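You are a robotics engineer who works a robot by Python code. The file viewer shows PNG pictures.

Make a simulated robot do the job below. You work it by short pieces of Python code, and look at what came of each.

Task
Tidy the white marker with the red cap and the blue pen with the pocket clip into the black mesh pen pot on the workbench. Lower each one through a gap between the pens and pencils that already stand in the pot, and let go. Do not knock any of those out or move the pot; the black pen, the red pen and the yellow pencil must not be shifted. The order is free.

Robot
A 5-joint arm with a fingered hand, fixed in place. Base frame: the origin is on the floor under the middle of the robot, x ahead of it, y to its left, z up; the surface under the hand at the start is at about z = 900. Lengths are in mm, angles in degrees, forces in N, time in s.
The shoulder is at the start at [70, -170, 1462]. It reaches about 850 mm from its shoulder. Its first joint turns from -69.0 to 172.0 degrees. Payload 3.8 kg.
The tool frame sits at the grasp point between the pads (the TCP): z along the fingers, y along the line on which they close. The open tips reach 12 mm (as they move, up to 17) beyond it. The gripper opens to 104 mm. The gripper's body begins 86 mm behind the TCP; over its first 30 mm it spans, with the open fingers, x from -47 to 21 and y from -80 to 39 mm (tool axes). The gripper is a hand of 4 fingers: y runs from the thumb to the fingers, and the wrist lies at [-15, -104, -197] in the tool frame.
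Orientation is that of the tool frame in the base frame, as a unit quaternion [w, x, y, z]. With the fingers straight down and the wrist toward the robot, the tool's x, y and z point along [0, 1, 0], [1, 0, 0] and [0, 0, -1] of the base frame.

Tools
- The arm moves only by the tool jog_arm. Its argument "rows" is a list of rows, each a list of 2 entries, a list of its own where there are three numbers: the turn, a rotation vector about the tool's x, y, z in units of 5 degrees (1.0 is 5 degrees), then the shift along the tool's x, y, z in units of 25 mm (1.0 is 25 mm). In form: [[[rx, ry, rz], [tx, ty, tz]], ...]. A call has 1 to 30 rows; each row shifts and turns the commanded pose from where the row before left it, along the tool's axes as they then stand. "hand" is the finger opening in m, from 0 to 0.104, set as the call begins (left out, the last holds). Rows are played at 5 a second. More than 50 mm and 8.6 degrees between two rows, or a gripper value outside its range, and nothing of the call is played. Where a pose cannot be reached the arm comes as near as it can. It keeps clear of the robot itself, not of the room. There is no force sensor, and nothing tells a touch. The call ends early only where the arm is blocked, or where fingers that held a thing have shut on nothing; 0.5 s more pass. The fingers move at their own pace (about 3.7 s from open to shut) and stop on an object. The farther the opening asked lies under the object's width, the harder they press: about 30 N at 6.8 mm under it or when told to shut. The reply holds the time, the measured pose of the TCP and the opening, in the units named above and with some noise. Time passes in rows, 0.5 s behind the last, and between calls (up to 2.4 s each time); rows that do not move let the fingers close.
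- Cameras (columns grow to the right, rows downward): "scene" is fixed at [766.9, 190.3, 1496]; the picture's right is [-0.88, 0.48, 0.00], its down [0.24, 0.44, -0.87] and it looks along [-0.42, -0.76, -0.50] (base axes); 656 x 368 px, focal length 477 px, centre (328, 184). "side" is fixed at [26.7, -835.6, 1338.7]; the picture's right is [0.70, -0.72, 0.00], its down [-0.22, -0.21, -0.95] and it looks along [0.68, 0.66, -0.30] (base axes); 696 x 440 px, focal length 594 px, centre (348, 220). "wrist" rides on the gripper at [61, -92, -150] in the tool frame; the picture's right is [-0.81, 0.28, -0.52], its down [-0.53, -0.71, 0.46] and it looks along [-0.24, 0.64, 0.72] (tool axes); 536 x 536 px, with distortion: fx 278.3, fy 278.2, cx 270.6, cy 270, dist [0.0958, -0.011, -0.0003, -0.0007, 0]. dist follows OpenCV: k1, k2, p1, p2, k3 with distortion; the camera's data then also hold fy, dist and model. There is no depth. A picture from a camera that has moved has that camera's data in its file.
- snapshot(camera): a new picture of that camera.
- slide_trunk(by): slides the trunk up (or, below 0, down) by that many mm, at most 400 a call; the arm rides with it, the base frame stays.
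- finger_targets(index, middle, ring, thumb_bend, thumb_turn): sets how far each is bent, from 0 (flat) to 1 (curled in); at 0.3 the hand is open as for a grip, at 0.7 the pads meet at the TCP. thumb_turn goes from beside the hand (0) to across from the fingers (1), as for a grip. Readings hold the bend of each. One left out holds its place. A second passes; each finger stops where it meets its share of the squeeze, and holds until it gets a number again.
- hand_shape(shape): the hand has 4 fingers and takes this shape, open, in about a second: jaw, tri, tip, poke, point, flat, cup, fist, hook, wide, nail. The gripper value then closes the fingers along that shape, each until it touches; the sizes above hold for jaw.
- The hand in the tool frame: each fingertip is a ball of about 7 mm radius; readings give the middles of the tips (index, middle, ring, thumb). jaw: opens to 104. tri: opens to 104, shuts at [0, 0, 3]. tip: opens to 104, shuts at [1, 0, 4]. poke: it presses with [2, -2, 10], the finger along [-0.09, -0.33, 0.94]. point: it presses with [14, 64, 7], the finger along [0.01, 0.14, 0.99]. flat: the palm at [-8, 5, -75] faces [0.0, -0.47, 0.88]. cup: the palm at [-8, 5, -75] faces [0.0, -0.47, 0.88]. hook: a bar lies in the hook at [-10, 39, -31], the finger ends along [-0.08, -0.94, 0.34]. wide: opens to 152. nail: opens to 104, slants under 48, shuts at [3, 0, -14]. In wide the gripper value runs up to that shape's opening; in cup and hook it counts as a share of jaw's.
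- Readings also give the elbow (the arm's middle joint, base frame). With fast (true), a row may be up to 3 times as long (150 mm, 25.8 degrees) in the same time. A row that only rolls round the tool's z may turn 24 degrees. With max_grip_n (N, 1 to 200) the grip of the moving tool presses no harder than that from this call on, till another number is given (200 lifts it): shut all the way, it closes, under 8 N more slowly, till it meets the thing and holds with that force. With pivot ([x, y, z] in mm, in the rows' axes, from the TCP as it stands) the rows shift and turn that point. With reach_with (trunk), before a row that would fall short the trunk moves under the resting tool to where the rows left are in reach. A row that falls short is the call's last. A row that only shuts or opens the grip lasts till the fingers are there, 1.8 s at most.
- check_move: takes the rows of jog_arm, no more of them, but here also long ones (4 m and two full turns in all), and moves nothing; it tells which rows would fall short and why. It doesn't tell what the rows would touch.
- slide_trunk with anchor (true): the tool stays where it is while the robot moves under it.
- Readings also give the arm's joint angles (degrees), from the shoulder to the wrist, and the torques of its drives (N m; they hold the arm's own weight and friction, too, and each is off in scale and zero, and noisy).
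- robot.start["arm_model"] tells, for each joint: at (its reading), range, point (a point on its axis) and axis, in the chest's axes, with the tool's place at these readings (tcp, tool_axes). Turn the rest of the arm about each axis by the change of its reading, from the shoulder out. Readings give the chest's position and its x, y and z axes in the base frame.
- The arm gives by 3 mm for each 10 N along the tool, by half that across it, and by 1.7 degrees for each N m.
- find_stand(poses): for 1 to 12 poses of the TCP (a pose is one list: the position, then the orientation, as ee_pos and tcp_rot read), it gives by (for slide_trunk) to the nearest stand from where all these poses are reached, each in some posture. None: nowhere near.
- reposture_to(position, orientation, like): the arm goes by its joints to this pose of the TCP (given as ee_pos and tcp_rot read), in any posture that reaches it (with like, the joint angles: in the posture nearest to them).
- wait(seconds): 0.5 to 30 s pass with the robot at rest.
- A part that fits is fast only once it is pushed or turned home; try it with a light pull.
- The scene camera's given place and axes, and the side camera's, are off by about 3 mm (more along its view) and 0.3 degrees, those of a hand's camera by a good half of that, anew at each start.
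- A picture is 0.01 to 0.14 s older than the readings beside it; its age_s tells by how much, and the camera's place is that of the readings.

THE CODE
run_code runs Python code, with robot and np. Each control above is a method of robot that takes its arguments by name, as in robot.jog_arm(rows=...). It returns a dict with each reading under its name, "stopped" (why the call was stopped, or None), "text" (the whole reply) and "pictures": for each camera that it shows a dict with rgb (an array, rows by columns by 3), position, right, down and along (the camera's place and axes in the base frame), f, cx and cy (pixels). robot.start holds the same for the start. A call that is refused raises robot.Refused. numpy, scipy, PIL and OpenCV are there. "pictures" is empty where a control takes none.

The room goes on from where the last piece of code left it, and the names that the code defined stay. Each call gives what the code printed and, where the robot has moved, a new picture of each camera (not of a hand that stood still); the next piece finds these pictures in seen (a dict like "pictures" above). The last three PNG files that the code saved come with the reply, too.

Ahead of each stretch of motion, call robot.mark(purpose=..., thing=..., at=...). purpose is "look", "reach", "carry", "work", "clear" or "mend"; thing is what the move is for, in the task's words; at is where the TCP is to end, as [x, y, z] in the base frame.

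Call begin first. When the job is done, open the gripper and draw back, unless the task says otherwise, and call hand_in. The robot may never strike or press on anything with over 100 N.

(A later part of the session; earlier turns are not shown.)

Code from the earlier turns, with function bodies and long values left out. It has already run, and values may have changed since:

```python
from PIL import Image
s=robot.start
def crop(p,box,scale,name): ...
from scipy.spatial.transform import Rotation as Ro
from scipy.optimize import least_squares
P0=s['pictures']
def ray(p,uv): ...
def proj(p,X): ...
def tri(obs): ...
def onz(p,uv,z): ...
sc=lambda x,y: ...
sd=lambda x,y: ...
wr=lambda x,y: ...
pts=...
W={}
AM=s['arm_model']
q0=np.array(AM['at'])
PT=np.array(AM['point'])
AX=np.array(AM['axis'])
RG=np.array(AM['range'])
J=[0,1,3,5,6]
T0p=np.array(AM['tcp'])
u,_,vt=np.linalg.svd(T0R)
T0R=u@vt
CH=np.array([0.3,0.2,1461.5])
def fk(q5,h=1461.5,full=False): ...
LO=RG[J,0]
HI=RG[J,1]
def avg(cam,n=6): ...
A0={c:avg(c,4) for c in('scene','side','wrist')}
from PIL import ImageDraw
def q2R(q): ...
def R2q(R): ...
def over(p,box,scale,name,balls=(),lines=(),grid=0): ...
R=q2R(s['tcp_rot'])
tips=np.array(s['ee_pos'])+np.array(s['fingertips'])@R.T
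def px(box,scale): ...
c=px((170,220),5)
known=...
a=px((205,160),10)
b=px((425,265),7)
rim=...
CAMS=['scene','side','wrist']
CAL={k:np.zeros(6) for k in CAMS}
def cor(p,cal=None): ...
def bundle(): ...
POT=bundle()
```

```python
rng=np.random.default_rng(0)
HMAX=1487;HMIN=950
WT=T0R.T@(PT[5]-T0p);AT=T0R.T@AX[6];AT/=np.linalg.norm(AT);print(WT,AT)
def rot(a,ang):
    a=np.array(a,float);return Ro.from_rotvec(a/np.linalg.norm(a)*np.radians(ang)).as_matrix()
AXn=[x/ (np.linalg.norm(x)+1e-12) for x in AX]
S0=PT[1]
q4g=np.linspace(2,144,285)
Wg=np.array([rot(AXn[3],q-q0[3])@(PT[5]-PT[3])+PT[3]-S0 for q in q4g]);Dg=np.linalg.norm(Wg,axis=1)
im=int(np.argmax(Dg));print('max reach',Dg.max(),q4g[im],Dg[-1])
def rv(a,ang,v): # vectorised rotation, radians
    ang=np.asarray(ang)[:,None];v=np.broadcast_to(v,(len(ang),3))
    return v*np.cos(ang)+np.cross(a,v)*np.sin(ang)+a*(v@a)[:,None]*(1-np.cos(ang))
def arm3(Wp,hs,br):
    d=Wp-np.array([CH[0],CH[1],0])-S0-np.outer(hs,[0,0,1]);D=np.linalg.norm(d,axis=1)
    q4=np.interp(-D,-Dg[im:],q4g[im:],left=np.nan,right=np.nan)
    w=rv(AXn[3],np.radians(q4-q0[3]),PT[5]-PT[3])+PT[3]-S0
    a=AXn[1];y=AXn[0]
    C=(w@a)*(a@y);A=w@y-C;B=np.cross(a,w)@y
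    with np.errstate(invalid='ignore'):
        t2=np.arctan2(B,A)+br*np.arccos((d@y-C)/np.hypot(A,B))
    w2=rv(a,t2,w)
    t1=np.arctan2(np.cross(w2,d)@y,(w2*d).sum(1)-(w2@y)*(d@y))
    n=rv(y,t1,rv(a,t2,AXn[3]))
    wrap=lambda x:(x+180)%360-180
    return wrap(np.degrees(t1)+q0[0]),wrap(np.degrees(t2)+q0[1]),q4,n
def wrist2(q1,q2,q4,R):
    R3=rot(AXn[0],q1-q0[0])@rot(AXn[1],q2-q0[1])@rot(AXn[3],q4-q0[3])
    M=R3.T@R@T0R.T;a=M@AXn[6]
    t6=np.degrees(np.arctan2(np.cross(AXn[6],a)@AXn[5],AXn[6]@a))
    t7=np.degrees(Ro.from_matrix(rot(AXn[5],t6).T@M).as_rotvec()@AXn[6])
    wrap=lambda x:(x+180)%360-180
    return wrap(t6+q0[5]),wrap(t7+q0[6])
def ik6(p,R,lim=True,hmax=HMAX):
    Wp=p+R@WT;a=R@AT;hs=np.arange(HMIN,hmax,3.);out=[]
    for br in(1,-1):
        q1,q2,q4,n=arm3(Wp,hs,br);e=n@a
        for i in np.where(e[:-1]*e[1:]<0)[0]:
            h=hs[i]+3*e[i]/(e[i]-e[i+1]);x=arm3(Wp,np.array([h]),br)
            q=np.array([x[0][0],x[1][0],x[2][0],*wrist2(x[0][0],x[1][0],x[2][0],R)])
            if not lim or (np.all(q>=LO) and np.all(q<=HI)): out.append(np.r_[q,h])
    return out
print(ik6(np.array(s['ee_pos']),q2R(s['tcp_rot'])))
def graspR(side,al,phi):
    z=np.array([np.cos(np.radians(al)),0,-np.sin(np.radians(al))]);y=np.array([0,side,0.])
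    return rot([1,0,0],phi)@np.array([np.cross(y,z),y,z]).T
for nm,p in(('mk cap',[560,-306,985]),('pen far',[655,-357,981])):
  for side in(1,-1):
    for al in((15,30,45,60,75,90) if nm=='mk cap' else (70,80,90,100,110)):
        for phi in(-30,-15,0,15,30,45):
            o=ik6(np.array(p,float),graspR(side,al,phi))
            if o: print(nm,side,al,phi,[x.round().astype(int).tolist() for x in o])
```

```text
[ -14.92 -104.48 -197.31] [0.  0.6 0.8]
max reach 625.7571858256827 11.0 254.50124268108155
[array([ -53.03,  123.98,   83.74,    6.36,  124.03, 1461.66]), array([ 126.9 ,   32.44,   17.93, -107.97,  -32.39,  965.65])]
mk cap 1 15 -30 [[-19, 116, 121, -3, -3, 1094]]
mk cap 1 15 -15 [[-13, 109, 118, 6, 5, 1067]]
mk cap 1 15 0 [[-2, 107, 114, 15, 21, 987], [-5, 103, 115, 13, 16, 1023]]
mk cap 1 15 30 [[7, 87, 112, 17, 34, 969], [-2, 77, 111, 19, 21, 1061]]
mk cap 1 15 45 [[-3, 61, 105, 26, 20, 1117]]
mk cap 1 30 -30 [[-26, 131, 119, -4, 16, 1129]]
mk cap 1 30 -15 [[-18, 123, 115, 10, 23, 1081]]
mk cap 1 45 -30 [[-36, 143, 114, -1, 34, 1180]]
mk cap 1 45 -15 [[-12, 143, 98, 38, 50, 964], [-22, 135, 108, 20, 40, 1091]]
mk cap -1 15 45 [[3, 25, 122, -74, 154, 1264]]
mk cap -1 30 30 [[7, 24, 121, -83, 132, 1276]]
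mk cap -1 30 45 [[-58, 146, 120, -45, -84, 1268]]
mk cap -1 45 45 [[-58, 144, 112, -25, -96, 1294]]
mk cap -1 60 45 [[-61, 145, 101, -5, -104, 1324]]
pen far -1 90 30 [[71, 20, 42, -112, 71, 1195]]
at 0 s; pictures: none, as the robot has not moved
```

```python
def cell(o):
    o=[x for x in o if x[5]>1000]
    if not o: return '   . '
    return '%5d'%max(x[5] for x in o)
phis=list(range(-90,91,10))
for nm,p in(('mk cap',[560,-306,985]),('pen near',[565,-356,981]),('pen far',[650,-357,981]),('mk far',[650,-307,985])):
  for side in(1,-1):
    print(nm,side);print('    '+''.join('%5d'%f for f in phis))
    for al in range(10,121,10):
        print('%4d'%al+''.join(cell(ik6(np.array(p,float),graspR(side,al,phi))) for phi in phis))
```

```text
.    .    .    .    .    .    . 
 120   .    .    .    .    .    .    .    .    .    .    .    .    .  1352   .    .    .    .    . 
pen near 1
      -90  -80  -70  -60  -50  -40  -30  -20  -10    0   10   20   30   40   50   60   70   80   90
  10 1183 1168 1160 1155 1149 1142 1133 1121 1108   .  1094 1102 1121 1147 1181 1220 1267 1318 1361
  20 1316 1227 1194 1178 1168 1158 1146 1130 1109 1082 1046   .    .  1065 1104 1144 1187 1235 1287
  30   .  1308   .  1230 1203 1185 1167 1144 1111 1043   .    .    .    .    .    .  1081 1143 1200
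  40   .    .  1349   .  1262 1224 1194 1160 1110   .    .    .    .    .    .    .    .    .  1094
  50   .    .    .  1481   .  1275 1226 1178 1097   .    .    .    .    .    .    .    .    .    . 
  60   .    .    .    .    .    .  1261 1192   .    .    .    .    .    .    .    .    .    .    . 
  70   .    .    .    .    .    .    .  1200   .    .    .    .    .    .    .    .    .    .    . 
  80   .    .    .    .  1404   .    .    .    .    .    .    .    .    .    .    .    .    .    . 
  90   .    .    .    .    .    .    .    .    .    .    .    .    .    .    .    .    .    .    . 
 100   .    .    .    .    .    .    .    .    .    .    .    .    .    .    .    .    .    .    . 
 110   .    .    .    .    .    .    .    .    .    .    .    .    .    .    .    .    .    .    . 
 120   .    .    .    .    .    .    .    .    .    .    .    .    .    .    .    .    .    .    . 
pen near -1
      -90  -80  -70  -60  -50  -40  -30  -20  -10    0   10   20   30   40   50   60   70   80   90
  10   .    .    .    .    .    .    .    .    .    .    .    .  1115 1218 1334 1189 1177 1170 1164
  20   .    .    .    .    .    .    .    .    .    .    .  1127 1246 1381 1219 1202 1191 1181 1170
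  30   .    .    .    .    .    .    .    .    .    .    .  1236 1387 1274 1241 1221 1205 1186 1163
  40   .    .    .    .    .    .    .    .    .    .    .  1336   .  1301 1264 1236 1208 1176 1136
  50   .    .    .    .    .    .    .    .    .    .    .  1427   .  1330 1282 1242 1199 1146 1065
  60   .    .    .    .    .    .    .    .    .    .    .    .    .    .  1294 1239 1174 1069   . 
  70   .    .    .    .    .    .    .    .    .    .    .    .    .    .  1300 1225 1121   .    . 
  80   .    .    .    .    .    .    .    .    .    .    .    .    .    .  1300 1200   .    .    . 
  90   .    .    .    .    .    .    .    .    .    .    .  1383   .    .    .  1161   .    .    . 
 100   .    .    .    .    .    .    .    .    .    .    .    .    .    .    .    .    .    .    . 
 110   .    .    .    .    .    .    .    .    .    .    .    .    .    .    .    .    .    .    . 
 120   .    .    .    .    .    .    .    .    .    .    .    .    .    .    .    .    .    .    . 
pen far 1
      -90  -80  -70  -60  -50  -40  -30  -20  -10    0   10   20   30   40   50   60   70   80   90
  10   .  1115 1062   .    .    .    .    .    .    .    .    .    .    .    .    .    .  1106 1250
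  20 1283   .    .  1091 1009   .    .    .    .    .    .    .    .    .    .    .    .    .    . 
  30   .  1228   .    .    .    .    .    .    .    .    .    .    .    .    .    .    .    .    . 
  40   .    .  1233   .    .    .    .    .    .    .    .    .    .    .    .    .    .    .    . 
  50   .    .    .  1388   .    .    .    .    .    .    .    .    .    .    .    .    .    .    . 
  60   .    .    .    .    .    .    .    .    .    .    .    .    .    .    .    .    .    .    . 
  70   .    .    .    .  1400   .    .    .    .    .    .    .    .    .    .    .    .    .    . 
  80   .    .    .    .    .    .    .    .    .    .    .    .    .    .    .    .    .    .    . 
  90   .    .    .    .    .  1157   .    .    .    .    .    .    .    .    .    .    .    .    . 
 100   .    .    .    .    .    .    .    .    .    .    .    .    .    .    .    .    .    .    . 
 110   .    .    .    .    .    .    .    .    .    .    .    .    .    .    .    .    .    .    . 
 120   .    .    .    .    .    .    .    .    .    .    .    .    .    .    .    .    .    .    . 
pen far -1
      -90  -80  -70  -60  -50  -40  -30  -20  -10    0   10   20   30   40   50   60   70   80   90
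  10   .    .    .    .    .    .    .    .    .    .    .    .    .  1165 1339   .  1133 1088 1036
  20   .    .    .    .    .    .    .    .    .    .    .    .  1185 1382   .  1156 1106 1049   . 
  30   .    .    .    .    .    .    .    .    .    .    .    .  1359   .  1204 1145 1081   .    . 
  40   .    .    .    .    .    .    .    .    .    .    .  1233   .    .  1204 1131 1021   .    . 
  50   .    .    .    .    .    .    .    .    .    .    .  1327   .    .  1202 1099   .    .    . 
  60   .    .    .    .    .    .    .    .    .    .    .  1373   .    .  1191   .    .    .    . 
  70   .    .    .    .    .    .    .    .    .    .    .  1324   .    .    .    .    .    .    . 
  80   .    .    .    .    .    .    .    .    .    .    .    .    .    .    .    .    .    .    . 
  90   .    .    .    .    .    .    .    .    .    .    .    .  1178   .    .    .    .    .    . 
 100   .    .    .    .    .    .    .    .    .    .    .    .    .    .    .    .    .    .    . 
 110   .    .    .    .    .    .    .    .    .    .    .    .    .    .    .    .    .    .    . 
 120   .    .    .    .    .    .    .    .    .    .    .    .    .    .    .    .    .    .    . 
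mk far 1
      -90  -80  -70  -60  -50  -40  -30  -20  -10    0   10   20   30   40   50   60   70   80   90
  10   .    .    .    .    .    .    .    .    .    .    .    .    .    .    .    .    .    .  1249
  20   .  1382   .    .    .    .    .    .    .    .    .    .    .    .    .    .    .    .    . 
  30   .    .  1358   .    .    .    .    .    .    .    .    .    .    .    .    .    .    .    . 
  40   .    .    .  1469   .    .    .    .    .    .    .    .    .    .    .    .    .    .    . 
  50   .    .    .    .    .    .    .    .    .    .    .    .    .    .    .    .    .    .    . 
  60   .    .    .    .  1411   .    .    .    .    .    .    .    .    .    .    .    .    .    . 
  70   .    .    .    .    .    .    .    .    .    .    .    .    .    .    .    .    .    .    . 
  80   .    .    .    .    .    .    .    .    .    .    .    .    .    .    .    .    .    .    . 
  90   .    .    .    .    .  1191   .    .    .    .    .    .    .    .    .    .    .    .    . 
 100   .    .    .    .    .    .    .    .    .    .    .    .    .    .    .    .    .    .    . 
 110   .    .    .    .    .    .    .    .    .    .    .    .    .    .    .    .    .    .    . 
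 120   .    .    .    .    .    .    .    .    .    .    .    .    .    .    .    .    .    .    . 
mk far -1
      -90  -80  -70  -60  -50  -40  -30  -20  -10    0   10   20   30   40   50   60   70   80   90
  10   .    .    .    .    .    .    .    .    .    .    .    .    .    .  1180 1434   .    .  1001
  20   .    .    .    .    .    .    .    .    .    .    .    .    .  1225   .    .    .  1016   . 
  30   .    .    .    .    .    .    .    .    .    .    .    .  1146   .    .    .  1056   .    . 
  40   .    .    .    .    .    .    .    .    .    .    .    .  1368   .    .  1117   .    .    . 
  50   .    .    .    .    .    .    .    .    .    .    .    .    .    .    .  1076   .    .    . 
  60   .    .    .    .    .    .    .    .    .    .    .    .    .    .    .    .    .    .    . 
  70   .    .    .    .    .    .    .    .    .    .    .    .    .    .    .    .    .    .    . 
  80   .    .    .    .    .    .    .    .    .    .    .    .    .    .    .    .    .    .    . 
  90   .    .    .    .    .    .    .    .    .    .    .    .  1430   .    .    .    .    .    . 
 100   .    .    .    .    .    .    .    .    .    .    .    .    .    .    .    .    .    .    . 
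 110   .    .    .    .    .    .    .    .    .    .    .    .    .    .    .    .    .    .    . 
 120   .    .    .    .    .    .    .    .    .    .    .    .    .    .    .    .    .    .    .
at 0 s; pictures: none, as the robot has not moved
```

```python
def insR(ut,d,psi):
    # item axis ut (tool) -> d (base); psi = azimuth of the tool's y
    y=np.array([np.cos(np.radians(psi)),np.sin(np.radians(psi)),0]);y-=d*(y@d);y/=np.linalg.norm(y)
    yt=np.array([0,1.,0]);yt=yt-ut*(yt@ut);yt/=np.linalg.norm(yt)
    return np.array([d,y,np.cross(d,y)]).T@np.array([ut,yt,np.cross(ut,yt)])
def gap(az,rb,lean,L,z0=906):
    e=np.array([np.cos(np.radians(az)),np.sin(np.radians(az)),0])
    up=e*np.sin(np.radians(lean))+np.array([0,0,np.cos(np.radians(lean))])
    b=np.r_[POT[:2],z0]+rb*e
    return b+L*up,-up
psis=list(range(-180,180,15))
print(' '*22+''.join('%5d'%f for f in psis))
for gname,az in(('far',343),('near',162.5)):
  for nm,side,al,sg in[('nearend',1,30,1),('nearend',1,45,1),('nearend',-1,30,1),('nearend',-1,45,1),('nearend',-1,60,1),('nearend',-1,90,1),('farend',-1,90,-1),('farend',-1,80,-1)]:
    ut=graspR(side,al,0).T@np.array([sg,0,0.])
    p,d=gap(az,17,7,125)
    print('%4s %8s %3d %3d '%(gname,nm,side,al)+''.join(cell(ik6(p,insR(ut,d,ps))) for ps in psis))
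S=cor(A0['scene']);D=cor(A0['side']);Wr=cor(A0['wrist'])
print('edge',onz(S,(203,104),900),onz(S,(300,221),900),onz(S,(430,366),900),onz(D,(14,246),900),onz(D,(290,437),900))
print('press base',onz(S,(266,216),900),onz(S,(180,240),900),onz(Wr,(250,508),900))
print('press top',tri([(S,(228,150)),(D,(612,350))]))
for side in(1,-1):
    print('mk cap',side);ph=list(range(-30,41,5));print('    '+''.join('%5d'%f for f in ph))
    for al in range(10,101,10):
        print('%4d'%al+''.join(cell(ik6(np.array([560,-306,985.]),graspR(side,al,phi))) for phi in ph))
```

```text
-180 -165 -150 -135 -120 -105  -90  -75  -60  -45  -30  -15    0   15   30   45   60   75   90  105  120  135  150  165
 far  nearend   1  30    .    .    .    .    .    .  1430   .    .    .  1191   .    .    .    .    .    .    .    .    .    .    .    .    . 
 far  nearend   1  45    .    .    .    .    .    .  1439   .  1282   .    .    .    .    .    .    .    .    .    .    .    .    .    .    . 
 far  nearend  -1  30    .    .    .    .    .    .    .    .    .    .    .  1444   .  1342 1267 1178   .    .    .    .    .    .    .    . 
 far  nearend  -1  45    .    .    .    .    .    .    .    .    .    .    .    .  1405   .  1277 1224 1127   .    .    .    .    .    .    . 
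 far  nearend  -1  60    .    .    .    .    .    .    .    .    .    .    .    .    .  1406 1239 1207 1168   .    .    .    .    .    .    . 
 far  nearend  -1  90    .    .    .    .    .    .    .    .    .    .    .    .    .  1034 1188 1294 1202 1077   .    .    .    .    .    . 
 far   farend  -1  90    .    .    .    .    .    .  1097   .  1222   .    .    .    .    .    .    .    .    .    .    .    .    .    .    . 
 far   farend  -1  80    .    .    .    .    .    .  1005   .  1342   .    .    .    .    .    .    .    .    .    .    .    .    .    .    . 
near  nearend   1  30    .    .    .    .    .  1308 1410   .  1333 1323 1303 1257 1147   .    .    .    .    .    .    .    .    .    .    . 
near  nearend   1  45    .    .    .    .    .  1248 1328 1383 1323 1311   .  1156   .    .    .    .    .    .    .    .    .    .    .    . 
near  nearend  -1  30    .    .    .    .    .    .    .    .    .    .  1286 1431 1379 1321 1315 1311 1289 1243   .    .    .    .    .    . 
near  nearend  -1  45    .    .    .    .    .    .    .    .    .    .    .    .  1331 1440 1288   .    .  1273 1187   .    .    .    .    . 
near  nearend  -1  60    .    .    .    .    .    .    .    .    .    .    .    .  1101 1241   .  1393 1340 1292 1208   .    .    .    .    . 
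near  nearend  -1  90    .    .    .    .    .    .    .    .    .    .    .    .    .    .    .    .  1422 1314 1199   .    .    .    .    . 
near   farend  -1  90    .    .    .    .    .  1142   .    .    .  1311 1132   .    .    .    .    .    .    .    .    .    .    .    .    . 
near   farend  -1  80    .    .    .    .    .  1122   .    .    .  1308 1130   .    .    .    .    .    .    .    .    .    .    .    .    . 
edge [  387.16 -1407.49   900.  ] [ 404.87 -595.75  900.  ] [ 401.42 -157.27  900.  ] [396.91 535.97 900.  ] [ 393.3  -389.77  900.  ]
press base [ 462.71 -649.89  900.  ] [ 652.58 -652.98  900.  ] [ 464.27 -645.36  900.  ]
press top (array([ 525.46, -677.64, 1068.65]), [array([-1.14, -1.1 ]), array([-2.86,  2.29])])
mk cap 1
      -30  -25  -20  -15  -10   -5    0    5   10   15   20   25   30   35   40
  10 1086 1079 1072 1064 1056 1049 1044 1043 1048 1057 1069 1083 1098 1114 1131
  20 1103 1094 1083 1071 1055 1030   .    .    .    .    .    .    .    .  1037
  30 1129 1116 1100 1081 1050   .    .    .    .    .    .    .    .    .    . 
  40 1161 1142 1119 1089   .    .    .    .    .    .    .    .    .    .    . 
  50 1198 1169 1136 1086   .    .    .    .    .    .    .    .    .    .    . 
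  60   .    .  1148   .    .    .    .    .    .    .    .    .    .    .    . 
  70   .    .    .    .    .    .    .    .    .    .    .    .    .    .    . 
  80   .    .    .    .    .    .    .    .    .    .    .    .    .    .    . 
  90   .    .    .    .    .    .    .    .    .    .    .    .    .    .    . 
 100   .    .    .    .    .    .    .    .    .    .    .    .    .    .    . 
mk cap -1
      -30  -25  -20  -15  -10   -5    0    5   10   15   20   25   30   35   40
  10   .    .    .    .    .    .    .    .    .    .    .    .    .    .  1086
  20   .    .    .    .    .    .    .    .    .    .    .    .  1112 1205 1280
  30   .    .    .    .    .    .    .    .    .    .    .  1175 1276 1370   . 
  40   .    .    .    .    .    .    .    .    .    .  1152 1307 1426   .    . 
  50   .    .    .    .    .    .    .    .    .    .  1267 1423   .    .    . 
  60   .    .    .    .    .    .    .    .    .    .  1334   .    .    .    . 
  70   .    .    .    .    .    .    .    .    .    .  1353   .    .    .    . 
  80   .    .    .    .    .    .    .    .    .    .    .    .    .    .    . 
  90   .    .    .    .    .    .    .    .    .    .    .    .    .    .    . 
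 100   .    .    .    .    .    .    .    .    .    .    .    .    .    .    .
at 0 s; pictures: none, as the robot has not moved
```

```python
p0=np.array(s['ee_pos']);R0=q2R(s['tcp_rot'])
tt=lambda X:R0.T@(X-p0)
a=px((195,110),10);b=px((300,0),5);c=px((170,220),5)
def onx(p,uv,x,p0=p0,R0=R0):
    o,d=ray(p,uv);o=R0.T@(o-p0);d=R0.T@d;return o+d*(x-o[0])/d[0]
for n,o in {'iPIP':[(S,a(300,262)),(D,b(806,872))],'iDIP':[(S,a(262,412)),(D,b(826,970))],
 'mPIP':[(S,a(138,214)),(D,b(922,872))],'mDIP':[(S,a(150,384)),(D,b(922,982))],
 'tIP':[(S,a(858,222)),(D,b(560,1040))],'tMCP':[(S,a(800,85)),(D,b(592,870))],
 'iPIPdisc':[(S,a(315,280)),(Wr,c(615,80))],'tIPdisc':[(S,a(880,243)),(Wr,c(330,870))]}.items():
    X,r=tri(o);print(n,tt(X),np.array(r).ravel())
print('ring',onx(D,b(1012,863),-43),onx(D,b(1012,980),-39))
crop(A0['scene'],(190,0,350,175),7,'a.png')
```

```text
iPIP [  8.69  43.73 -36.37] [ 0.06  0.04  0.06 -0.08]
iDIP [  7.55  52.32 -12.22] [ 0.02 -0.    0.   -0.02]
mPIP [-11.8   61.33 -38.42] [ 1.05  1.14  1.45 -1.6 ]
mDIP [-11.08  64.09 -11.24] [ 0.43  0.41  0.58 -0.58]
tIP [  1.19 -52.94 -19.28] [ 0.19  0.13  0.3  -0.22]
tMCP [  6.64 -40.07 -49.76] [-0.93 -0.82 -1.52  1.23]
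iPIPdisc [ 16.57  43.78 -36.26] [ 0.18  0.17  0.52 -0.26]
tIPdisc [ 10.97 -52.32 -19.64] [ 0.06  0.02  0.17 -0.15]
ring [-43.    42.03 -46.78] [-39.    53.08 -18.4 ]
at 0 s; pictures: a.png
```

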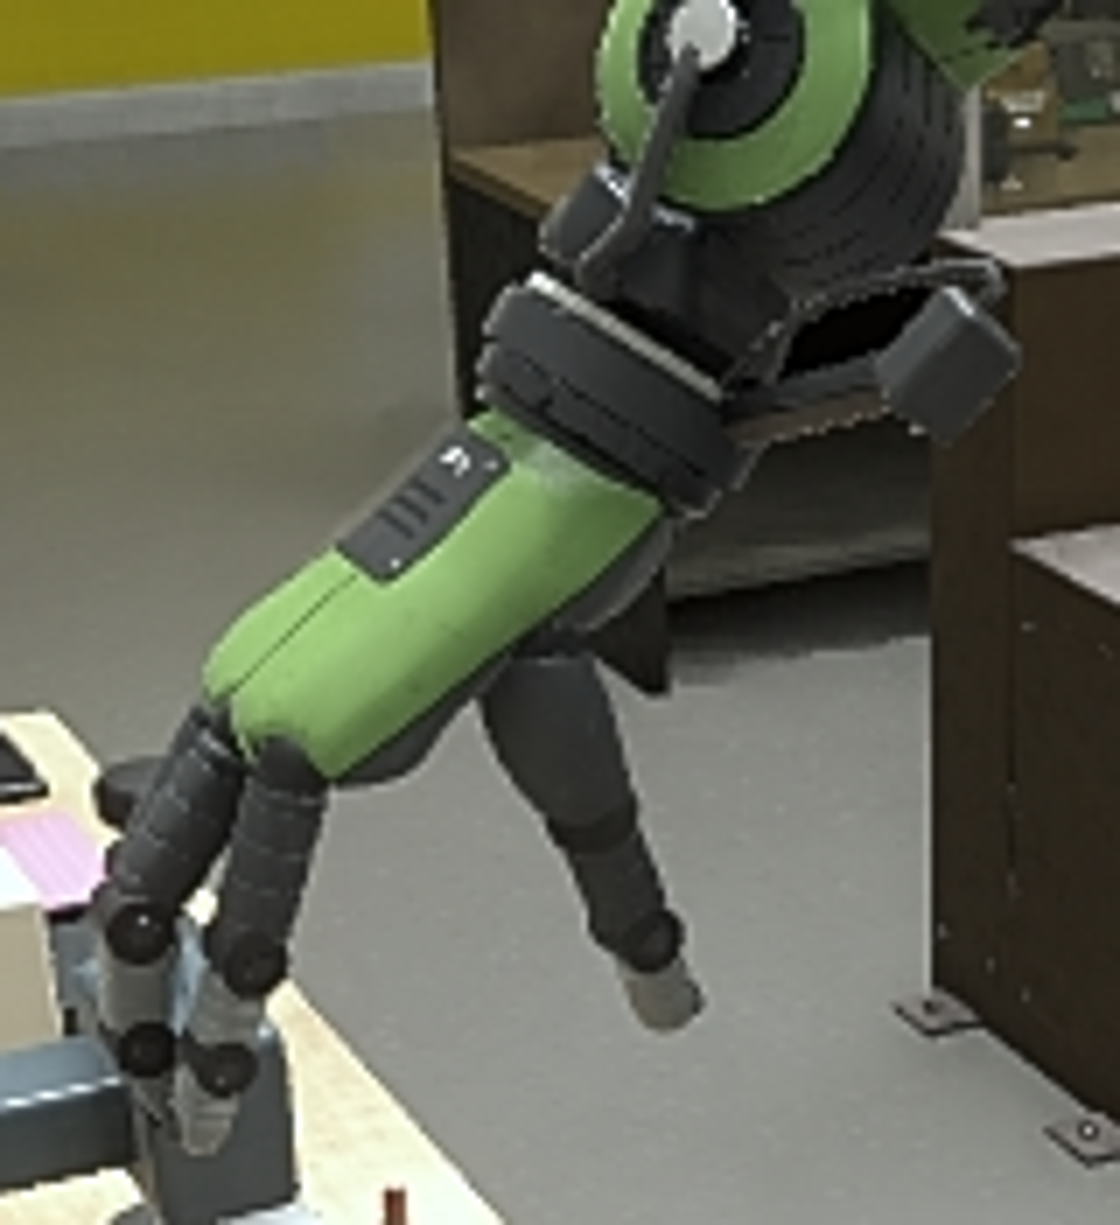

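```python
def finger(mcp,tip,L1=45,L2=42.5,sgn=1):
    mcp=np.array(mcp,float);tip=np.array(tip,float);d=tip-mcp;D=np.linalg.norm(d);e=d/D
    n=np.array([0,sgn,0.]);n-=e*(n@e);n/=np.linalg.norm(n)
    a=min(L1,(L1**2-L2**2+D*D)/(2*D));h=np.sqrt(max(0,L1**2-a*a))
    return mcp,mcp+a*e+h*n,tip
def hand(op,tp=None):
    y=op/2+7
    if tp is None: tp=[[6,y,6],[-11,y,6],[-33,-10,-60],[0,-y-1,5]]
    C=[]
    for m,t,nm in(([11,28.5,-78.6],tp[0],'idx'),([-11,32,-76.5],tp[1],'mid')):
        m,p,t=finger(m,t);C+=[(m,p,10,nm+'1'),(p,(p+t)/2,9,nm+'2'),((p+t)/2,t,7.5,nm+'3')]
    m,p,t=finger([10,-27,-84],tp[3],45,47,-1);C+=[(m,p,13,'th1'),(p,(p+t)/2,10.5,'th2'),((p+t)/2,t,9,'th3')]
    C+=[(np.array([-33,28.5,-78.6]),np.array([-33,12,-37.]),11,'ring1'),(np.array([-33,12,-37.]),np.array([-33,-12,-42.]),10,'ring2')]
    for x in(8,-12,-32):
        C+=[(np.array([x,24,-81.]),np.array([x,-45,-118.]),15,'palm')]
    C+=[(WT+AT*62,WT,52,'wrist'),(np.array([61,-92,-150.]),np.array([66,-105,-165.]),22,'cam')]
    return C
def segd(a,b,c,d):
    t=np.linspace(0,1,25)[:,None];P=a+(b-a)*t;e=d-c
    u=np.clip((P-c)@e/(e@e),0,1);return np.linalg.norm(P-c-u[:,None]*e,axis=1).min()
OBS=[(W[n+'_bot'],W[n+'_top'],r,n) for n,r in(('green',3.8),('red',5),('yel',3.8),('blk',5))]
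def clear(p,R,C,obs=OBS,rim=True):
    out=[]
    for a,b,r,nm in C:
        A=p+R@a;B=p+R@b
        for c,d,r2,n2 in obs: out.append((round(segd(A,B,c,d)-r-r2,1),nm,n2))
        if rim:
            P=A+(B-A)*np.linspace(0,1,12)[:,None];rr=np.hypot(*(P[:,:2]-POT[:2]).T)
            out.append((round(np.hypot(rr-POT[3],np.maximum(0,P[:,2]-POT[2])).min()-r-1.5,1),nm,'rim'))
    return sorted(out)
C=hand(26)
for lean in(4,8):
  print('lean',lean);ps=list(range(-40,61,10));print('   ',*['%10d'%x for x in ps])
  for al in(10,20,30,40,50):
    ut=graspR(-1,al,0).T@np.array([1,0,0.]);row=[]
    for psi in ps:
        g,d=gap(343,27-93*np.tan(np.radians(lean)),lean,122,908);R=insR(ut,d,psi);p=g-R@np.array([-2.5,0,6])
        row.append('%5.0f'%clear(p,R,C)[0][0]+cell(ik6(p,R)))
    print('%3d'%al,*row)
for al in(75,80,85,90,95):
    for phi in(18,20,22,24,26,28,30,33):
        R=graspR(-1,al,phi);p=np.array([657.5,-356.8,980.5])-R@np.array([-2.5,0,5])
        o=ik6(p,R)
        if o: print('pen',al,phi,[x.round().astype(int).tolist() for x in o])
```

```text
lean 4
           -40        -30        -20        -10          0         10         20         30         40         50         60
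 10     1 1139     7 1057    13 1001    16   .     12 1330     8 1281     5 1224     1   .     -3   .     -9   .    -14   . 
 20    -6   .      1 1426     7 1065    13   .     12   .      8 1334     5 1288    -2 1242    -8 1171   -10   .    -10   . 
 30    -7   .     -2   .      4 1314    10 1049    11   .      8   .      3 1316    -2 1276    -6 1237   -12 1178   -10   . 
 40    -6   .     -0   .      5   .      3 1242     3 1479     7   .      4 1323    -1 1280    -7 1250   -13 1217    -9 1155
 50    -7   .     -1   .      4   .     -2   .     -5 1276    -1 1454     4 1315    -2 1262    -7 1240   -12 1221   -11 1188
lean 8
           -40        -30        -20        -10          0         10         20         30         40         50         60
 10    -2 1480     4 1093    10 1032    15   .     12   .      8 1274     4 1197     1   .     -2   .     -5   .    -10   . 
 20   -10   .     -4 1385     3 1099     9 1023    12   .      8 1339     4 1287     1 1229    -4   .    -10   .    -12   . 
 30   -10   .     -7   .     -1   .      6 1080    11   .      8   .      4 1325     0 1279    -4 1230    -9 1141   -10   . 
 40   -10   .     -4   .      1   .      6   .      6 1027     8   .      4 1341     1 1291    -5 1254   -11 1211   -10 1110
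 50   -10   .     -4   .      2   .      1   .     -1 1293     1   .      4 1342     0 1280    -5 1249   -11 1223    -9 1177
pen 75 22 [[53, 20, 69, -108, 83, 1235], [44, 18, 56, -86, 86, 1386]]
pen 75 24 [[47, 17, 30, -64, 87, 1478]]
pen 80 24 [[58, 20, 61, -109, 79, 1230], [49, 17, 40, -80, 83, 1418]]
pen 80 26 [[57, 17, 16, -64, 82, 1462]]
pen 85 26 [[61, 20, 51, -106, 76, 1251], [56, 18, 31, -82, 78, 1396]]
pen 85 28 [[69, 20, 50, -114, 74, 1178]]
pen 90 30 [[70, 20, 38, -107, 71, 1220], [68, 19, 15, -83, 73, 1353]]
pen 90 33 [[79, 21, 33, -112, 70, 1153]]
at 0 s; pictures: none, as the robot has not moved
```

```python
robot.mark(purpose="reach",thing="white marker with the red cap",at=[557,-306,988])
r=robot.hand_shape(shape='tri');print(r['text'])
def pics(n=3):
    A={}
    for c in CAMS:
        A[c]=avg(c,n);A[c]['cam']=c
    return A
A1=pics()
crop(A1['side'],(380,100,540,250),6,'a.png')
crop(A1['scene'],(190,70,310,175),8,'b.png')
def outline(p,a,b,r):
    e=(b-a)/np.linalg.norm(b-a);n=np.cross(e,(a+b)/2-p['position']);n/=np.linalg.norm(n)
    t=np.linspace(0,1,6)[:,None]
    return np.vstack([a+(b-a)*t+n*r,b+(a-b)*t-n*r,[a+n*r]])
p=cor(A1['wrist'])
over(p,(0,185,160,325),8,'c.png',lines=[outline(p,W['mk_cap'],W['mk_end'],8.5),outline(p,W['pen_tip'],W['pen_btn'],5)])
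```

```text
time_s: 0.9
ee_pos: [538.3, -485.4, 1152.7]
tcp_rot: [-0.001, 0.707, 0.707, 0.0]
finger_gap: 101.8
shape: tri
bend: [0.31, 0.3, 0.92, 0.3, 0.97]
fingertips: [[9.0, 58.4, 2.6], [-9.0, 59.2, 4.6], [-24.9, -6.6, -49.6], [-0.2, -59.0, 2.1]]
joint angles: [-53.0, 124.1, 0.0, 83.9, 0.0, 6.1, 124.1]
joint torques: [11.42, 7.64, -0.06, -3.67, -0.05, -0.26, -0.08]
elbow: [240.0, -453.2, 1555.6]
trunk travel left (down, up): [-914.0, 26.0]
chest position: [0.2, 0.2, 1461.5]
chest axes: [[1.0, 0.0, 0.0], [0.0, 1.0, 0.0003], [0.0, -0.0003, 1.0]]
at 1 s; pictures: scene, wrist, side, a.png, b.png, c.png
```

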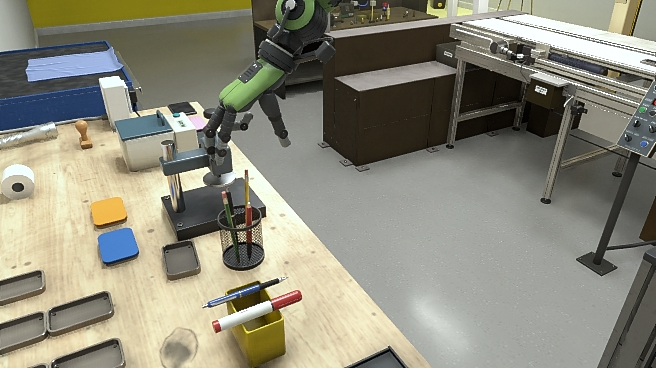

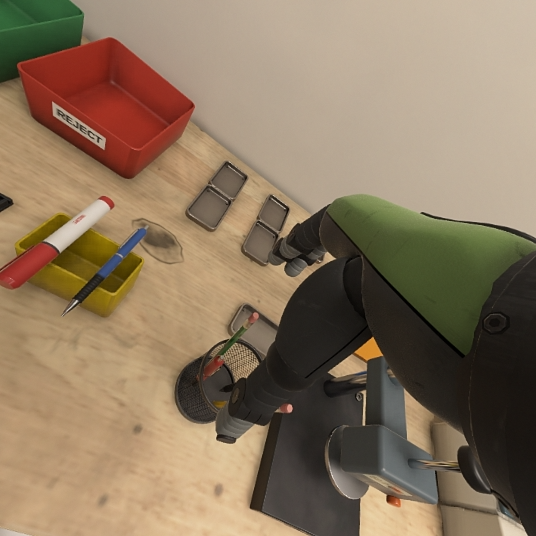

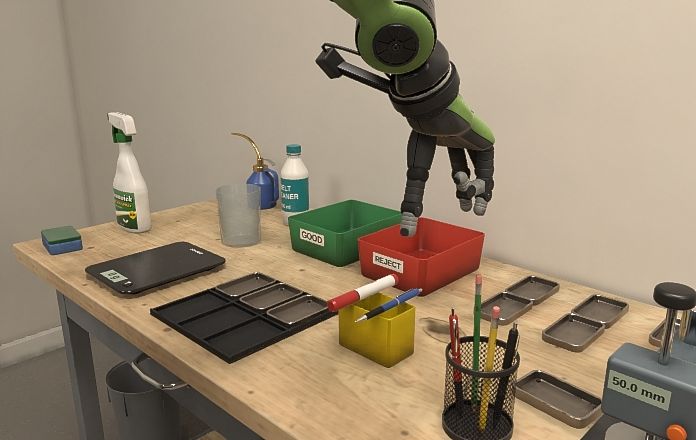

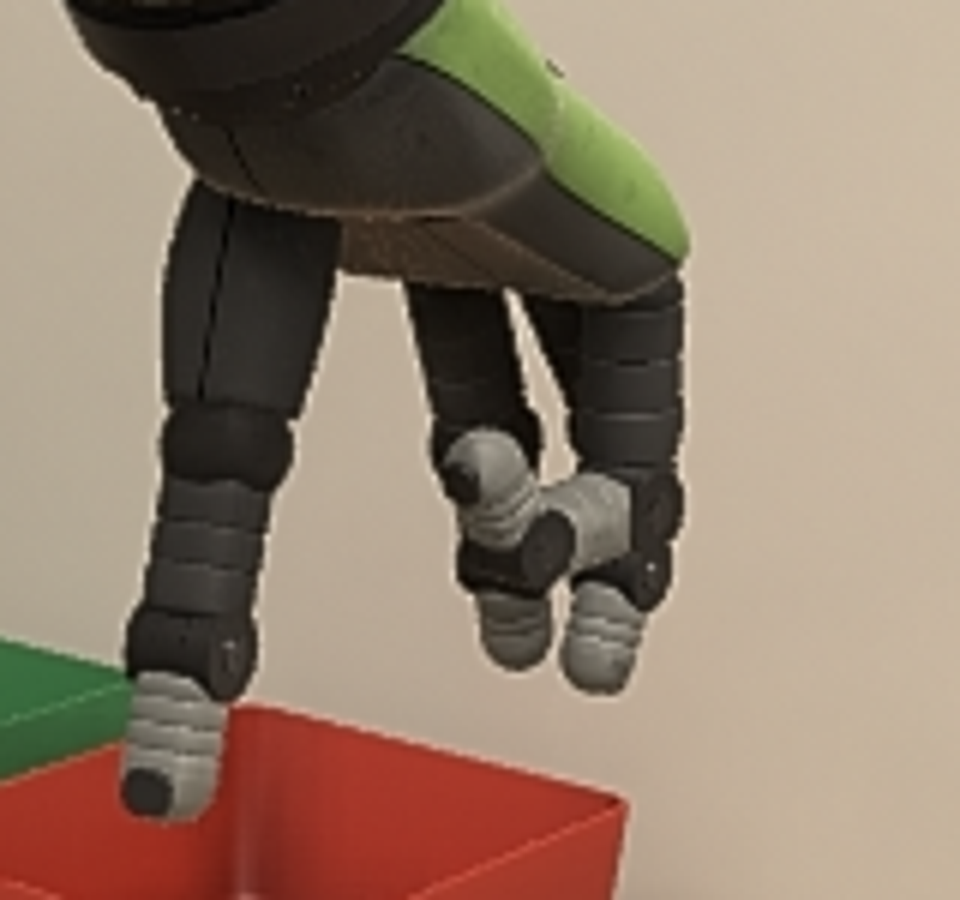

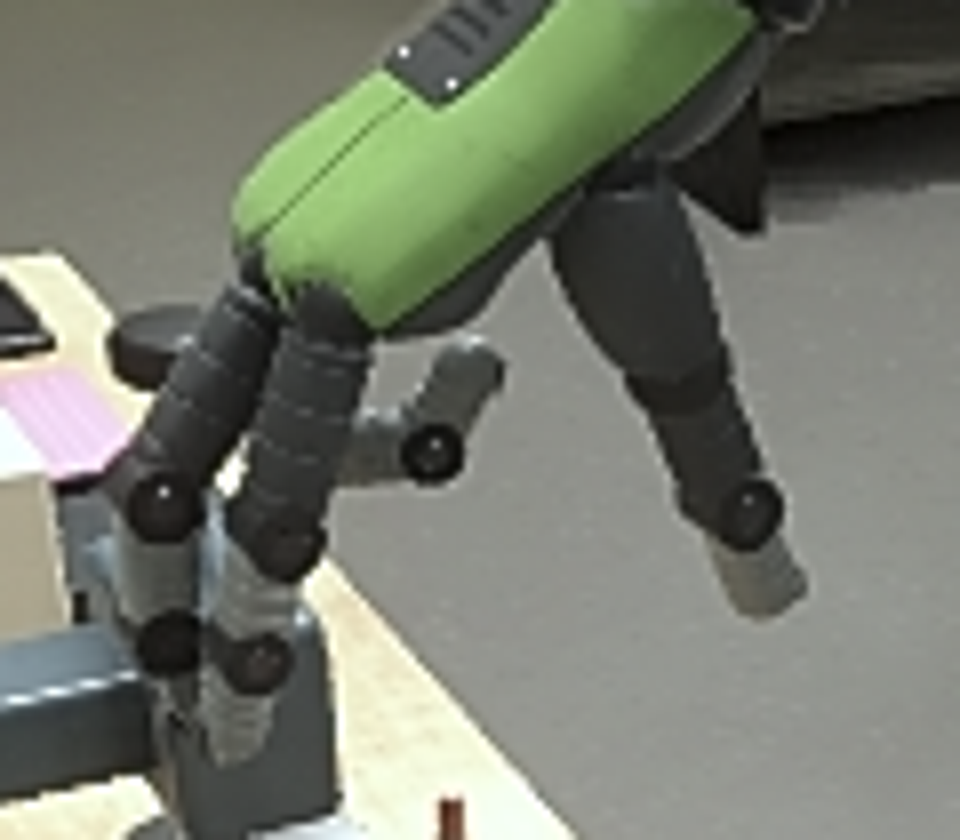

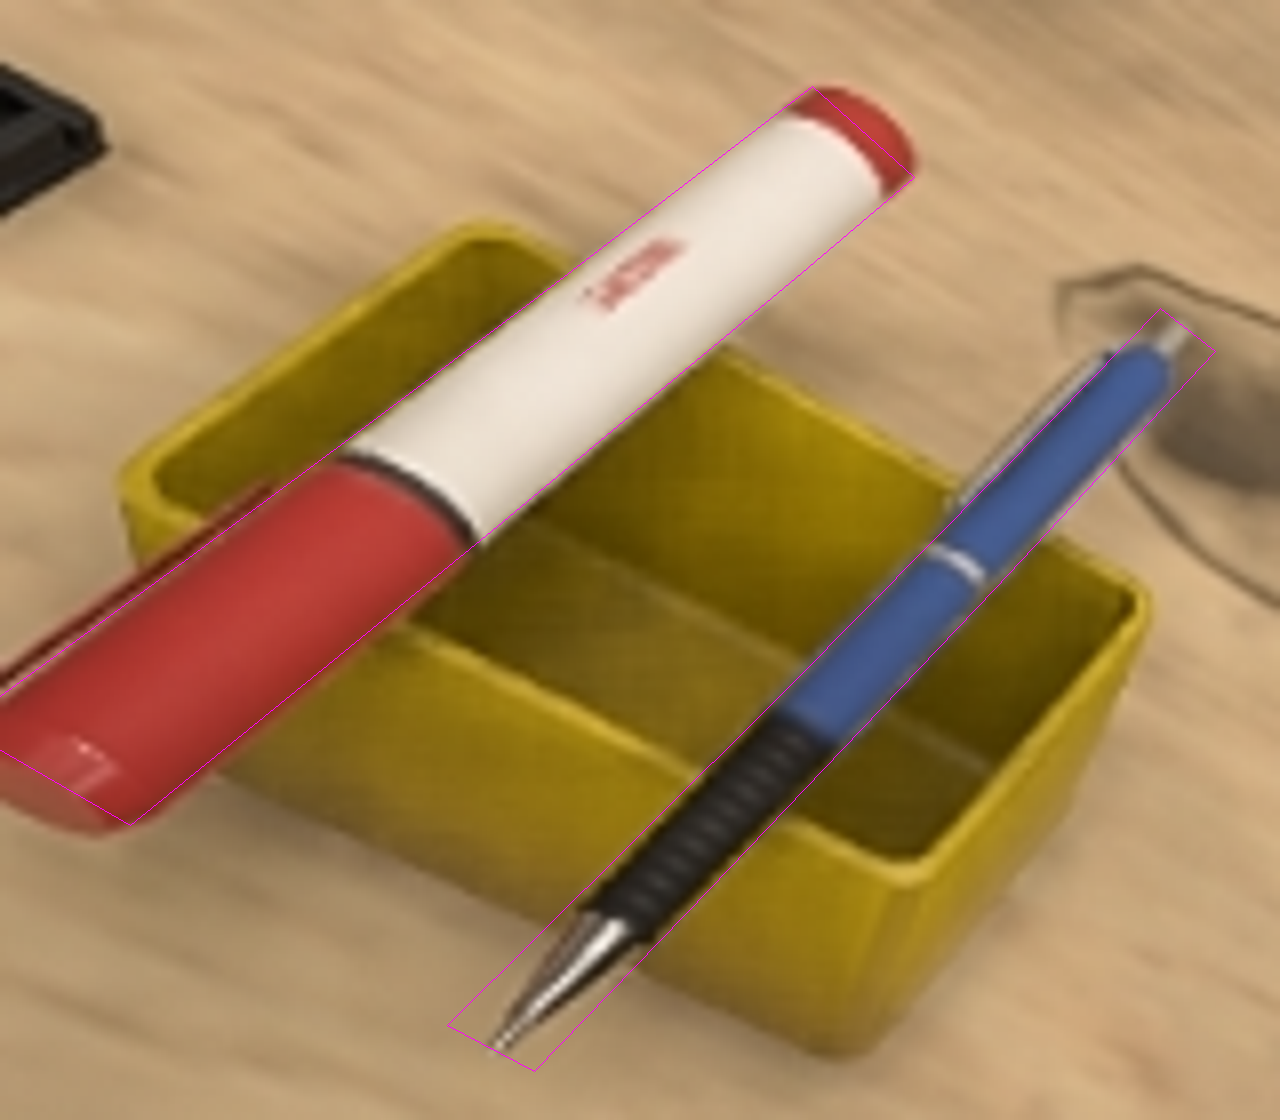

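```python
def hand(op,tp=None):
    y=op/2+7
    if tp is None: tp=[[9,y,6],[-9,y,6],[-25,-6.6,-49.6],[0,-y-1,5]]
    C=[];A=lambda *x:np.array(x,float)
    for m,t,nm in(([11,28.5,-78.6],tp[0],'idx'),([-11,32,-76.5],tp[1],'mid')):
        m,p,t=finger(m,t);C+=[(m,p,10,nm+'1'),(p,(p+t)/2,9,nm+'2'),((p+t)/2,t,7.5,nm+'3')]
    m,p,t=finger([10,-27,-84],tp[3],45,47,-1);C+=[(m,p,13,'th1'),(p,(p+t)/2,10.5,'th2'),((p+t)/2,t,9,'th3')]
    C+=[(A(-33,28.5,-78.6),A(-31,28,-35),10.5,'ring1'),(A(-31,28,-35),A(-27,4,-35),9,'ring2'),(A(-27,4,-35),A(-25,-6.6,-49.6),8,'ring3')]
    for x in(8,-12,-32):
        C+=[(A(x,24,-81.),A(x,-45,-118.),15,'palm')]
    C+=[(WT+AT*62,WT,52,'wrist'),(A(61,-92,-150.),A(66,-105,-165.),22,'cam')]
    return C
C=hand(26)
for al in(20,25,30,35):
    ut=graspR(-1,al,0).T@np.array([1,0,0.])
    for psi in(5,8,11,14,17,20):
        g,d=gap(344,14,8,116,909);R=insR(ut,d,psi);p=g-R@np.array([0,0,6])
        print(al,psi,[(float(a),b,c) for a,b,c in clear(p,R,C)[:3]],[x.round().astype(int).tolist() for x in ik6(p,R)])
    for phi in range(26,46,3):
        R=graspR(-1,al,phi);p=np.array([561,-306,984.5])-R@np.array([0,0,6])
        o=ik6(p,R)
        if o: print('   grasp',phi,[x.round().astype(int).tolist() for x in o])
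```

```text
20 5 [(7.6, 'th3', 'blk'), (14.2, 'idx3', 'rim'), (17.0, 'th2', 'blk')] [[106, 34, 32, -103, -48, 953]]
20 8 [(6.5, 'th3', 'blk'), (14.1, 'idx3', 'rim'), (15.6, 'th2', 'blk')] []
20 11 [(5.4, 'th3', 'blk'), (14.0, 'idx3', 'rim'), (14.1, 'th2', 'blk')] [[-64, 135, 64, 16, 115, 1330]]
20 14 [(4.3, 'th3', 'blk'), (12.6, 'th2', 'blk'), (12.8, 'idx1', 'green')] [[-62, 134, 64, 19, 112, 1314]]
20 17 [(3.3, 'th3', 'blk'), (10.8, 'idx1', 'green'), (11.1, 'th2', 'blk')] [[-59, 133, 64, 22, 109, 1298]]
20 20 [(2.3, 'th3', 'blk'), (8.8, 'idx1', 'green'), (9.6, 'th2', 'blk')] [[-57, 132, 63, 25, 106, 1282]]
   grasp 29 [[26, 26, 134, -108, 132, 1104]]
   grasp 32 [[16, 26, 131, -96, 138, 1166]]
   grasp 35 [[9, 26, 128, -88, 143, 1213]]
   grasp 38 [[4, 26, 124, -79, 146, 1257]]
   grasp 41 [[1, 24, 119, -71, 148, 1301]]
   grasp 44 [[-2, 23, 112, -61, 150, 1350]]
25 5 [(7.6, 'th3', 'blk'), (13.5, 'idx3', 'rim'), (16.0, 'palm', 'green')] [[100, 34, 42, -105, -49, 952]]
25 8 [(6.5, 'th3', 'blk'), (13.4, 'idx3', 'rim'), (15.0, 'palm', 'green')] []
25 11 [(5.5, 'th3', 'blk'), (13.2, 'idx1', 'green'), (13.3, 'idx3', 'rim')] []
25 14 [(4.4, 'th3', 'blk'), (11.1, 'idx1', 'green'), (13.2, 'palm', 'green')] [[-64, 135, 68, 10, 110, 1337]]
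25 17 [(3.4, 'th3', 'blk'), (9.1, 'idx1', 'green'), (12.3, 'idx2', 'green')] [[-61, 133, 68, 13, 106, 1321]]
25 20 [(2.4, 'th3', 'blk'), (7.0, 'idx1', 'green'), (10.7, 'idx2', 'green')] [[-59, 132, 68, 16, 103, 1306]]
   grasp 26 [[24, 26, 132, -106, 127, 1131]]
   grasp 29 [[14, 26, 129, -95, 133, 1194]]
   grasp 32 [[8, 26, 125, -85, 138, 1245]]
   grasp 35 [[3, 24, 120, -76, 140, 1293]]
   grasp 38 [[0, 23, 113, -66, 142, 1343]]
   grasp 41 [[-2, 21, 104, -55, 143, 1401]]
   grasp 44 [[-2, 17, 88, -40, 143, 1479]]
30 5 [(7.7, 'th3', 'blk'), (12.8, 'idx3', 'rim'), (13.6, 'th1', 'red')] [[95, 34, 51, -107, -51, 955]]
30 8 [(6.6, 'th3', 'blk'), (12.7, 'idx3', 'rim'), (13.2, 'palm', 'green')] []
30 11 [(5.5, 'th3', 'blk'), (12.3, 'palm', 'green'), (12.6, 'idx1', 'green')] []
30 14 [(4.5, 'th3', 'blk'), (10.5, 'idx1', 'green'), (11.4, 'palm', 'green')] []
30 17 [(3.4, 'th3', 'blk'), (8.5, 'idx1', 'green'), (10.6, 'palm', 'green')] [[-63, 134, 72, 4, 104, 1338]]
30 20 [(2.4, 'th3', 'blk'), (6.6, 'idx1', 'green'), (9.7, 'idx2', 'green')] [[-60, 133, 72, 7, 100, 1322]]
   grasp 26 [[14, 25, 127, -96, 128, 1211]]
   grasp 29 [[7, 25, 122, -85, 132, 1267]]
   grasp 32 [[3, 23, 116, -75, 135, 1321]]
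   grasp 35 [[0, 21, 108, -64, 136, 1378]]
   grasp 38 [[-1, 19, 96, -51, 137, 1446]]
   grasp 44 [[-59, 146, 120, -46, -85, 1275]]
35 5 [(7.8, 'th3', 'blk'), (9.6, 'th1', 'red'), (11.9, 'th2', 'red')] [[89, 34, 59, -107, -52, 963]]
35 8 [(6.7, 'th3', 'blk'), (10.9, 'th1', 'red'), (12.1, 'idx3', 'rim')] []
35 11 [(5.6, 'th3', 'blk'), (11.9, 'palm', 'green'), (12.0, 'idx3', 'rim')] []
35 14 [(4.5, 'th3', 'blk'), (11.0, 'palm', 'green'), (11.2, 'idx1', 'green')] []
35 17 [(3.5, 'th3', 'blk'), (9.3, 'idx1', 'green'), (10.4, 'palm', 'green')] [[-64, 135, 75, -4, 102, 1350]]
35 20 [(2.5, 'th3', 'blk'), (7.5, 'idx1', 'green'), (8.9, 'idx2', 'green')] [[-61, 133, 76, -2, 98, 1332]]
   grasp 26 [[9, 24, 121, -88, 126, 1278]]
   grasp 29 [[4, 22, 114, -77, 129, 1338]]
   grasp 32 [[1, 20, 105, -65, 130, 1401]]
   grasp 35 [[0, 18, 90, -50, 131, 1478]]
   grasp 44 [[-58, 145, 118, -40, -90, 1282]]
at 1 s; pictures: none, as the robot has not moved
```

```python
def pose_item(b,rimpt,L,ut,psi,c=np.array([0,0,6.])):
    up=rimpt-b;up/=np.linalg.norm(up);R=insR(ut,-up,psi);return b+L*up-R@c,R
def pol(az,r,z): return np.array([POT[0]+r*np.cos(np.radians(az)),POT[1]+r*np.sin(np.radians(az)),z])
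C=hand(25)
sh=lambda cl:[(float(a),b,c) for a,b,c in cl[:3]]
for side,al,pss in((1,15,(-30,-25,-20,-15,-10)),(1,20,(-30,-25,-20,-15)),(-1,25,(8,11,14)),(-1,30,(11,14,17))):
    ut=graspR(side,al,0).T@np.array([1,0,0.])
    for psi in pss:
      for dz in(0,10):
        p,R=pose_item(pol(346,15,908+dz),pol(348 if side<0 else 344,26,997+dz),117,ut,psi)
        print(side,al,psi,dz,sh(clear(p,R,C)),[x.round().astype(int).tolist() for x in ik6(p,R)])
```

```text
1 15 -30 0 [(4.5, 'ring2', 'blk'), (5.5, 'ring3', 'blk'), (15.1, 'mid3', 'rim')] [[-62, 130, 60, 24, 165, 1305]]
1 15 -30 10 [(12.2, 'ring2', 'blk'), (13.2, 'ring3', 'blk'), (17.8, 'th3', 'green')] [[-62, 130, 60, 24, 165, 1315]]
1 15 -25 0 [(6.6, 'ring2', 'blk'), (7.6, 'ring3', 'blk'), (15.2, 'mid3', 'rim')] [[-59, 130, 57, 30, 160, 1275]]
1 15 -25 10 [(13.5, 'ring2', 'blk'), (14.5, 'ring3', 'blk'), (18.7, 'th3', 'blk')] [[-59, 130, 57, 30, 160, 1285]]
1 15 -20 0 [(8.9, 'ring2', 'blk'), (9.9, 'ring3', 'blk'), (15.2, 'th2', 'blk')] [[-56, 130, 54, 38, 156, 1240]]
1 15 -20 10 [(15.2, 'ring2', 'blk'), (16.2, 'ring3', 'blk'), (17.0, 'th3', 'blk')] [[-56, 130, 54, 38, 156, 1250]]
1 15 -15 0 [(11.3, 'ring2', 'blk'), (12.3, 'ring3', 'blk'), (13.0, 'th2', 'blk')] [[-52, 137, 20, 76, 160, 1031], [-53, 130, 48, 47, 153, 1193]]
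1 15 -15 10 [(15.2, 'th3', 'blk'), (16.5, 'th2', 'blk'), (17.0, 'ring2', 'blk')] [[-52, 137, 20, 76, 160, 1041], [-53, 130, 48, 47, 153, 1203]]
1 15 -10 0 [(10.7, 'th2', 'blk'), (12.0, 'th3', 'blk'), (13.8, 'ring2', 'blk')] []
1 15 -10 10 [(13.1, 'th3', 'blk'), (14.5, 'th2', 'blk'), (18.9, 'ring2', 'blk')] []
1 20 -30 0 [(3.0, 'ring2', 'blk'), (4.0, 'ring3', 'blk'), (14.4, 'mid3', 'rim')] [[-57, 128, 60, 28, 165, 1270]]
1 20 -30 10 [(9.9, 'ring2', 'blk'), (10.9, 'ring3', 'blk'), (17.9, 'th3', 'green')] [[-57, 128, 60, 28, 165, 1280]]
1 20 -25 0 [(5.4, 'ring2', 'blk'), (6.4, 'ring3', 'blk'), (14.5, 'mid3', 'rim')] [[-54, 128, 56, 36, 161, 1235]]
1 20 -25 10 [(11.5, 'ring2', 'blk'), (12.5, 'ring3', 'blk'), (18.2, 'th3', 'blk')] [[-54, 128, 56, 36, 161, 1245]]
1 20 -20 0 [(8.0, 'ring2', 'blk'), (9.0, 'ring3', 'blk'), (13.4, 'th2', 'blk')] [[-50, 136, 21, 76, 166, 1017], [-51, 129, 50, 46, 158, 1188]]
1 20 -20 10 [(13.3, 'ring2', 'blk'), (14.3, 'ring3', 'blk'), (16.2, 'th3', 'blk')] [[-50, 136, 21, 76, 166, 1027], [-51, 129, 50, 46, 158, 1198]]
1 20 -15 0 [(10.6, 'ring2', 'blk'), (11.1, 'th2', 'blk'), (11.5, 'ring3', 'blk')] []
1 20 -15 10 [(14.2, 'th3', 'blk'), (14.7, 'th2', 'blk'), (15.3, 'ring2', 'blk')] []
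-1 25 8 0 [(9.0, 'th3', 'blk'), (13.5, 'idx3', 'rim'), (14.5, 'idx1', 'green')] []
-1 25 8 10 [(10.1, 'th3', 'blk'), (14.8, 'idx2', 'green'), (15.0, 'idx1', 'green')] []
-1 25 11 0 [(8.0, 'th3', 'blk'), (12.6, 'idx1', 'green'), (13.5, 'idx3', 'rim')] []
-1 25 11 10 [(9.0, 'th3', 'blk'), (13.1, 'idx1', 'green'), (13.2, 'idx2', 'green')] []
-1 25 14 0 [(7.0, 'th3', 'blk'), (10.7, 'idx1', 'green'), (12.2, 'idx2', 'green')] [[-64, 135, 70, 7, 110, 1342]]
-1 25 14 10 [(8.0, 'th3', 'blk'), (11.2, 'idx1', 'green'), (11.7, 'idx2', 'green')] [[-64, 135, 70, 7, 110, 1352]]
-1 30 11 0 [(8.1, 'th3', 'blk'), (12.7, 'idx1', 'green'), (12.8, 'idx3', 'rim')] []
-1 30 11 10 [(9.1, 'th3', 'blk'), (12.4, 'idx1', 'green'), (12.4, 'idx2', 'green')] []
-1 30 14 0 [(7.0, 'th3', 'blk'), (10.9, 'idx1', 'green'), (11.4, 'idx2', 'green')] []
-1 30 14 10 [(8.0, 'th3', 'blk'), (10.5, 'idx1', 'green'), (10.8, 'idx2', 'green')] []
-1 30 17 0 [(6.0, 'th3', 'blk'), (9.1, 'idx1', 'green'), (9.8, 'idx2', 'green')] [[-63, 134, 74, 1, 104, 1341]]
-1 30 17 10 [(7.0, 'th3', 'blk'), (8.7, 'idx1', 'green'), (9.2, 'idx2', 'green')] [[-63, 134, 74, 1, 104, 1351]]
at 1 s; pictures: none, as the robot has not moved
```

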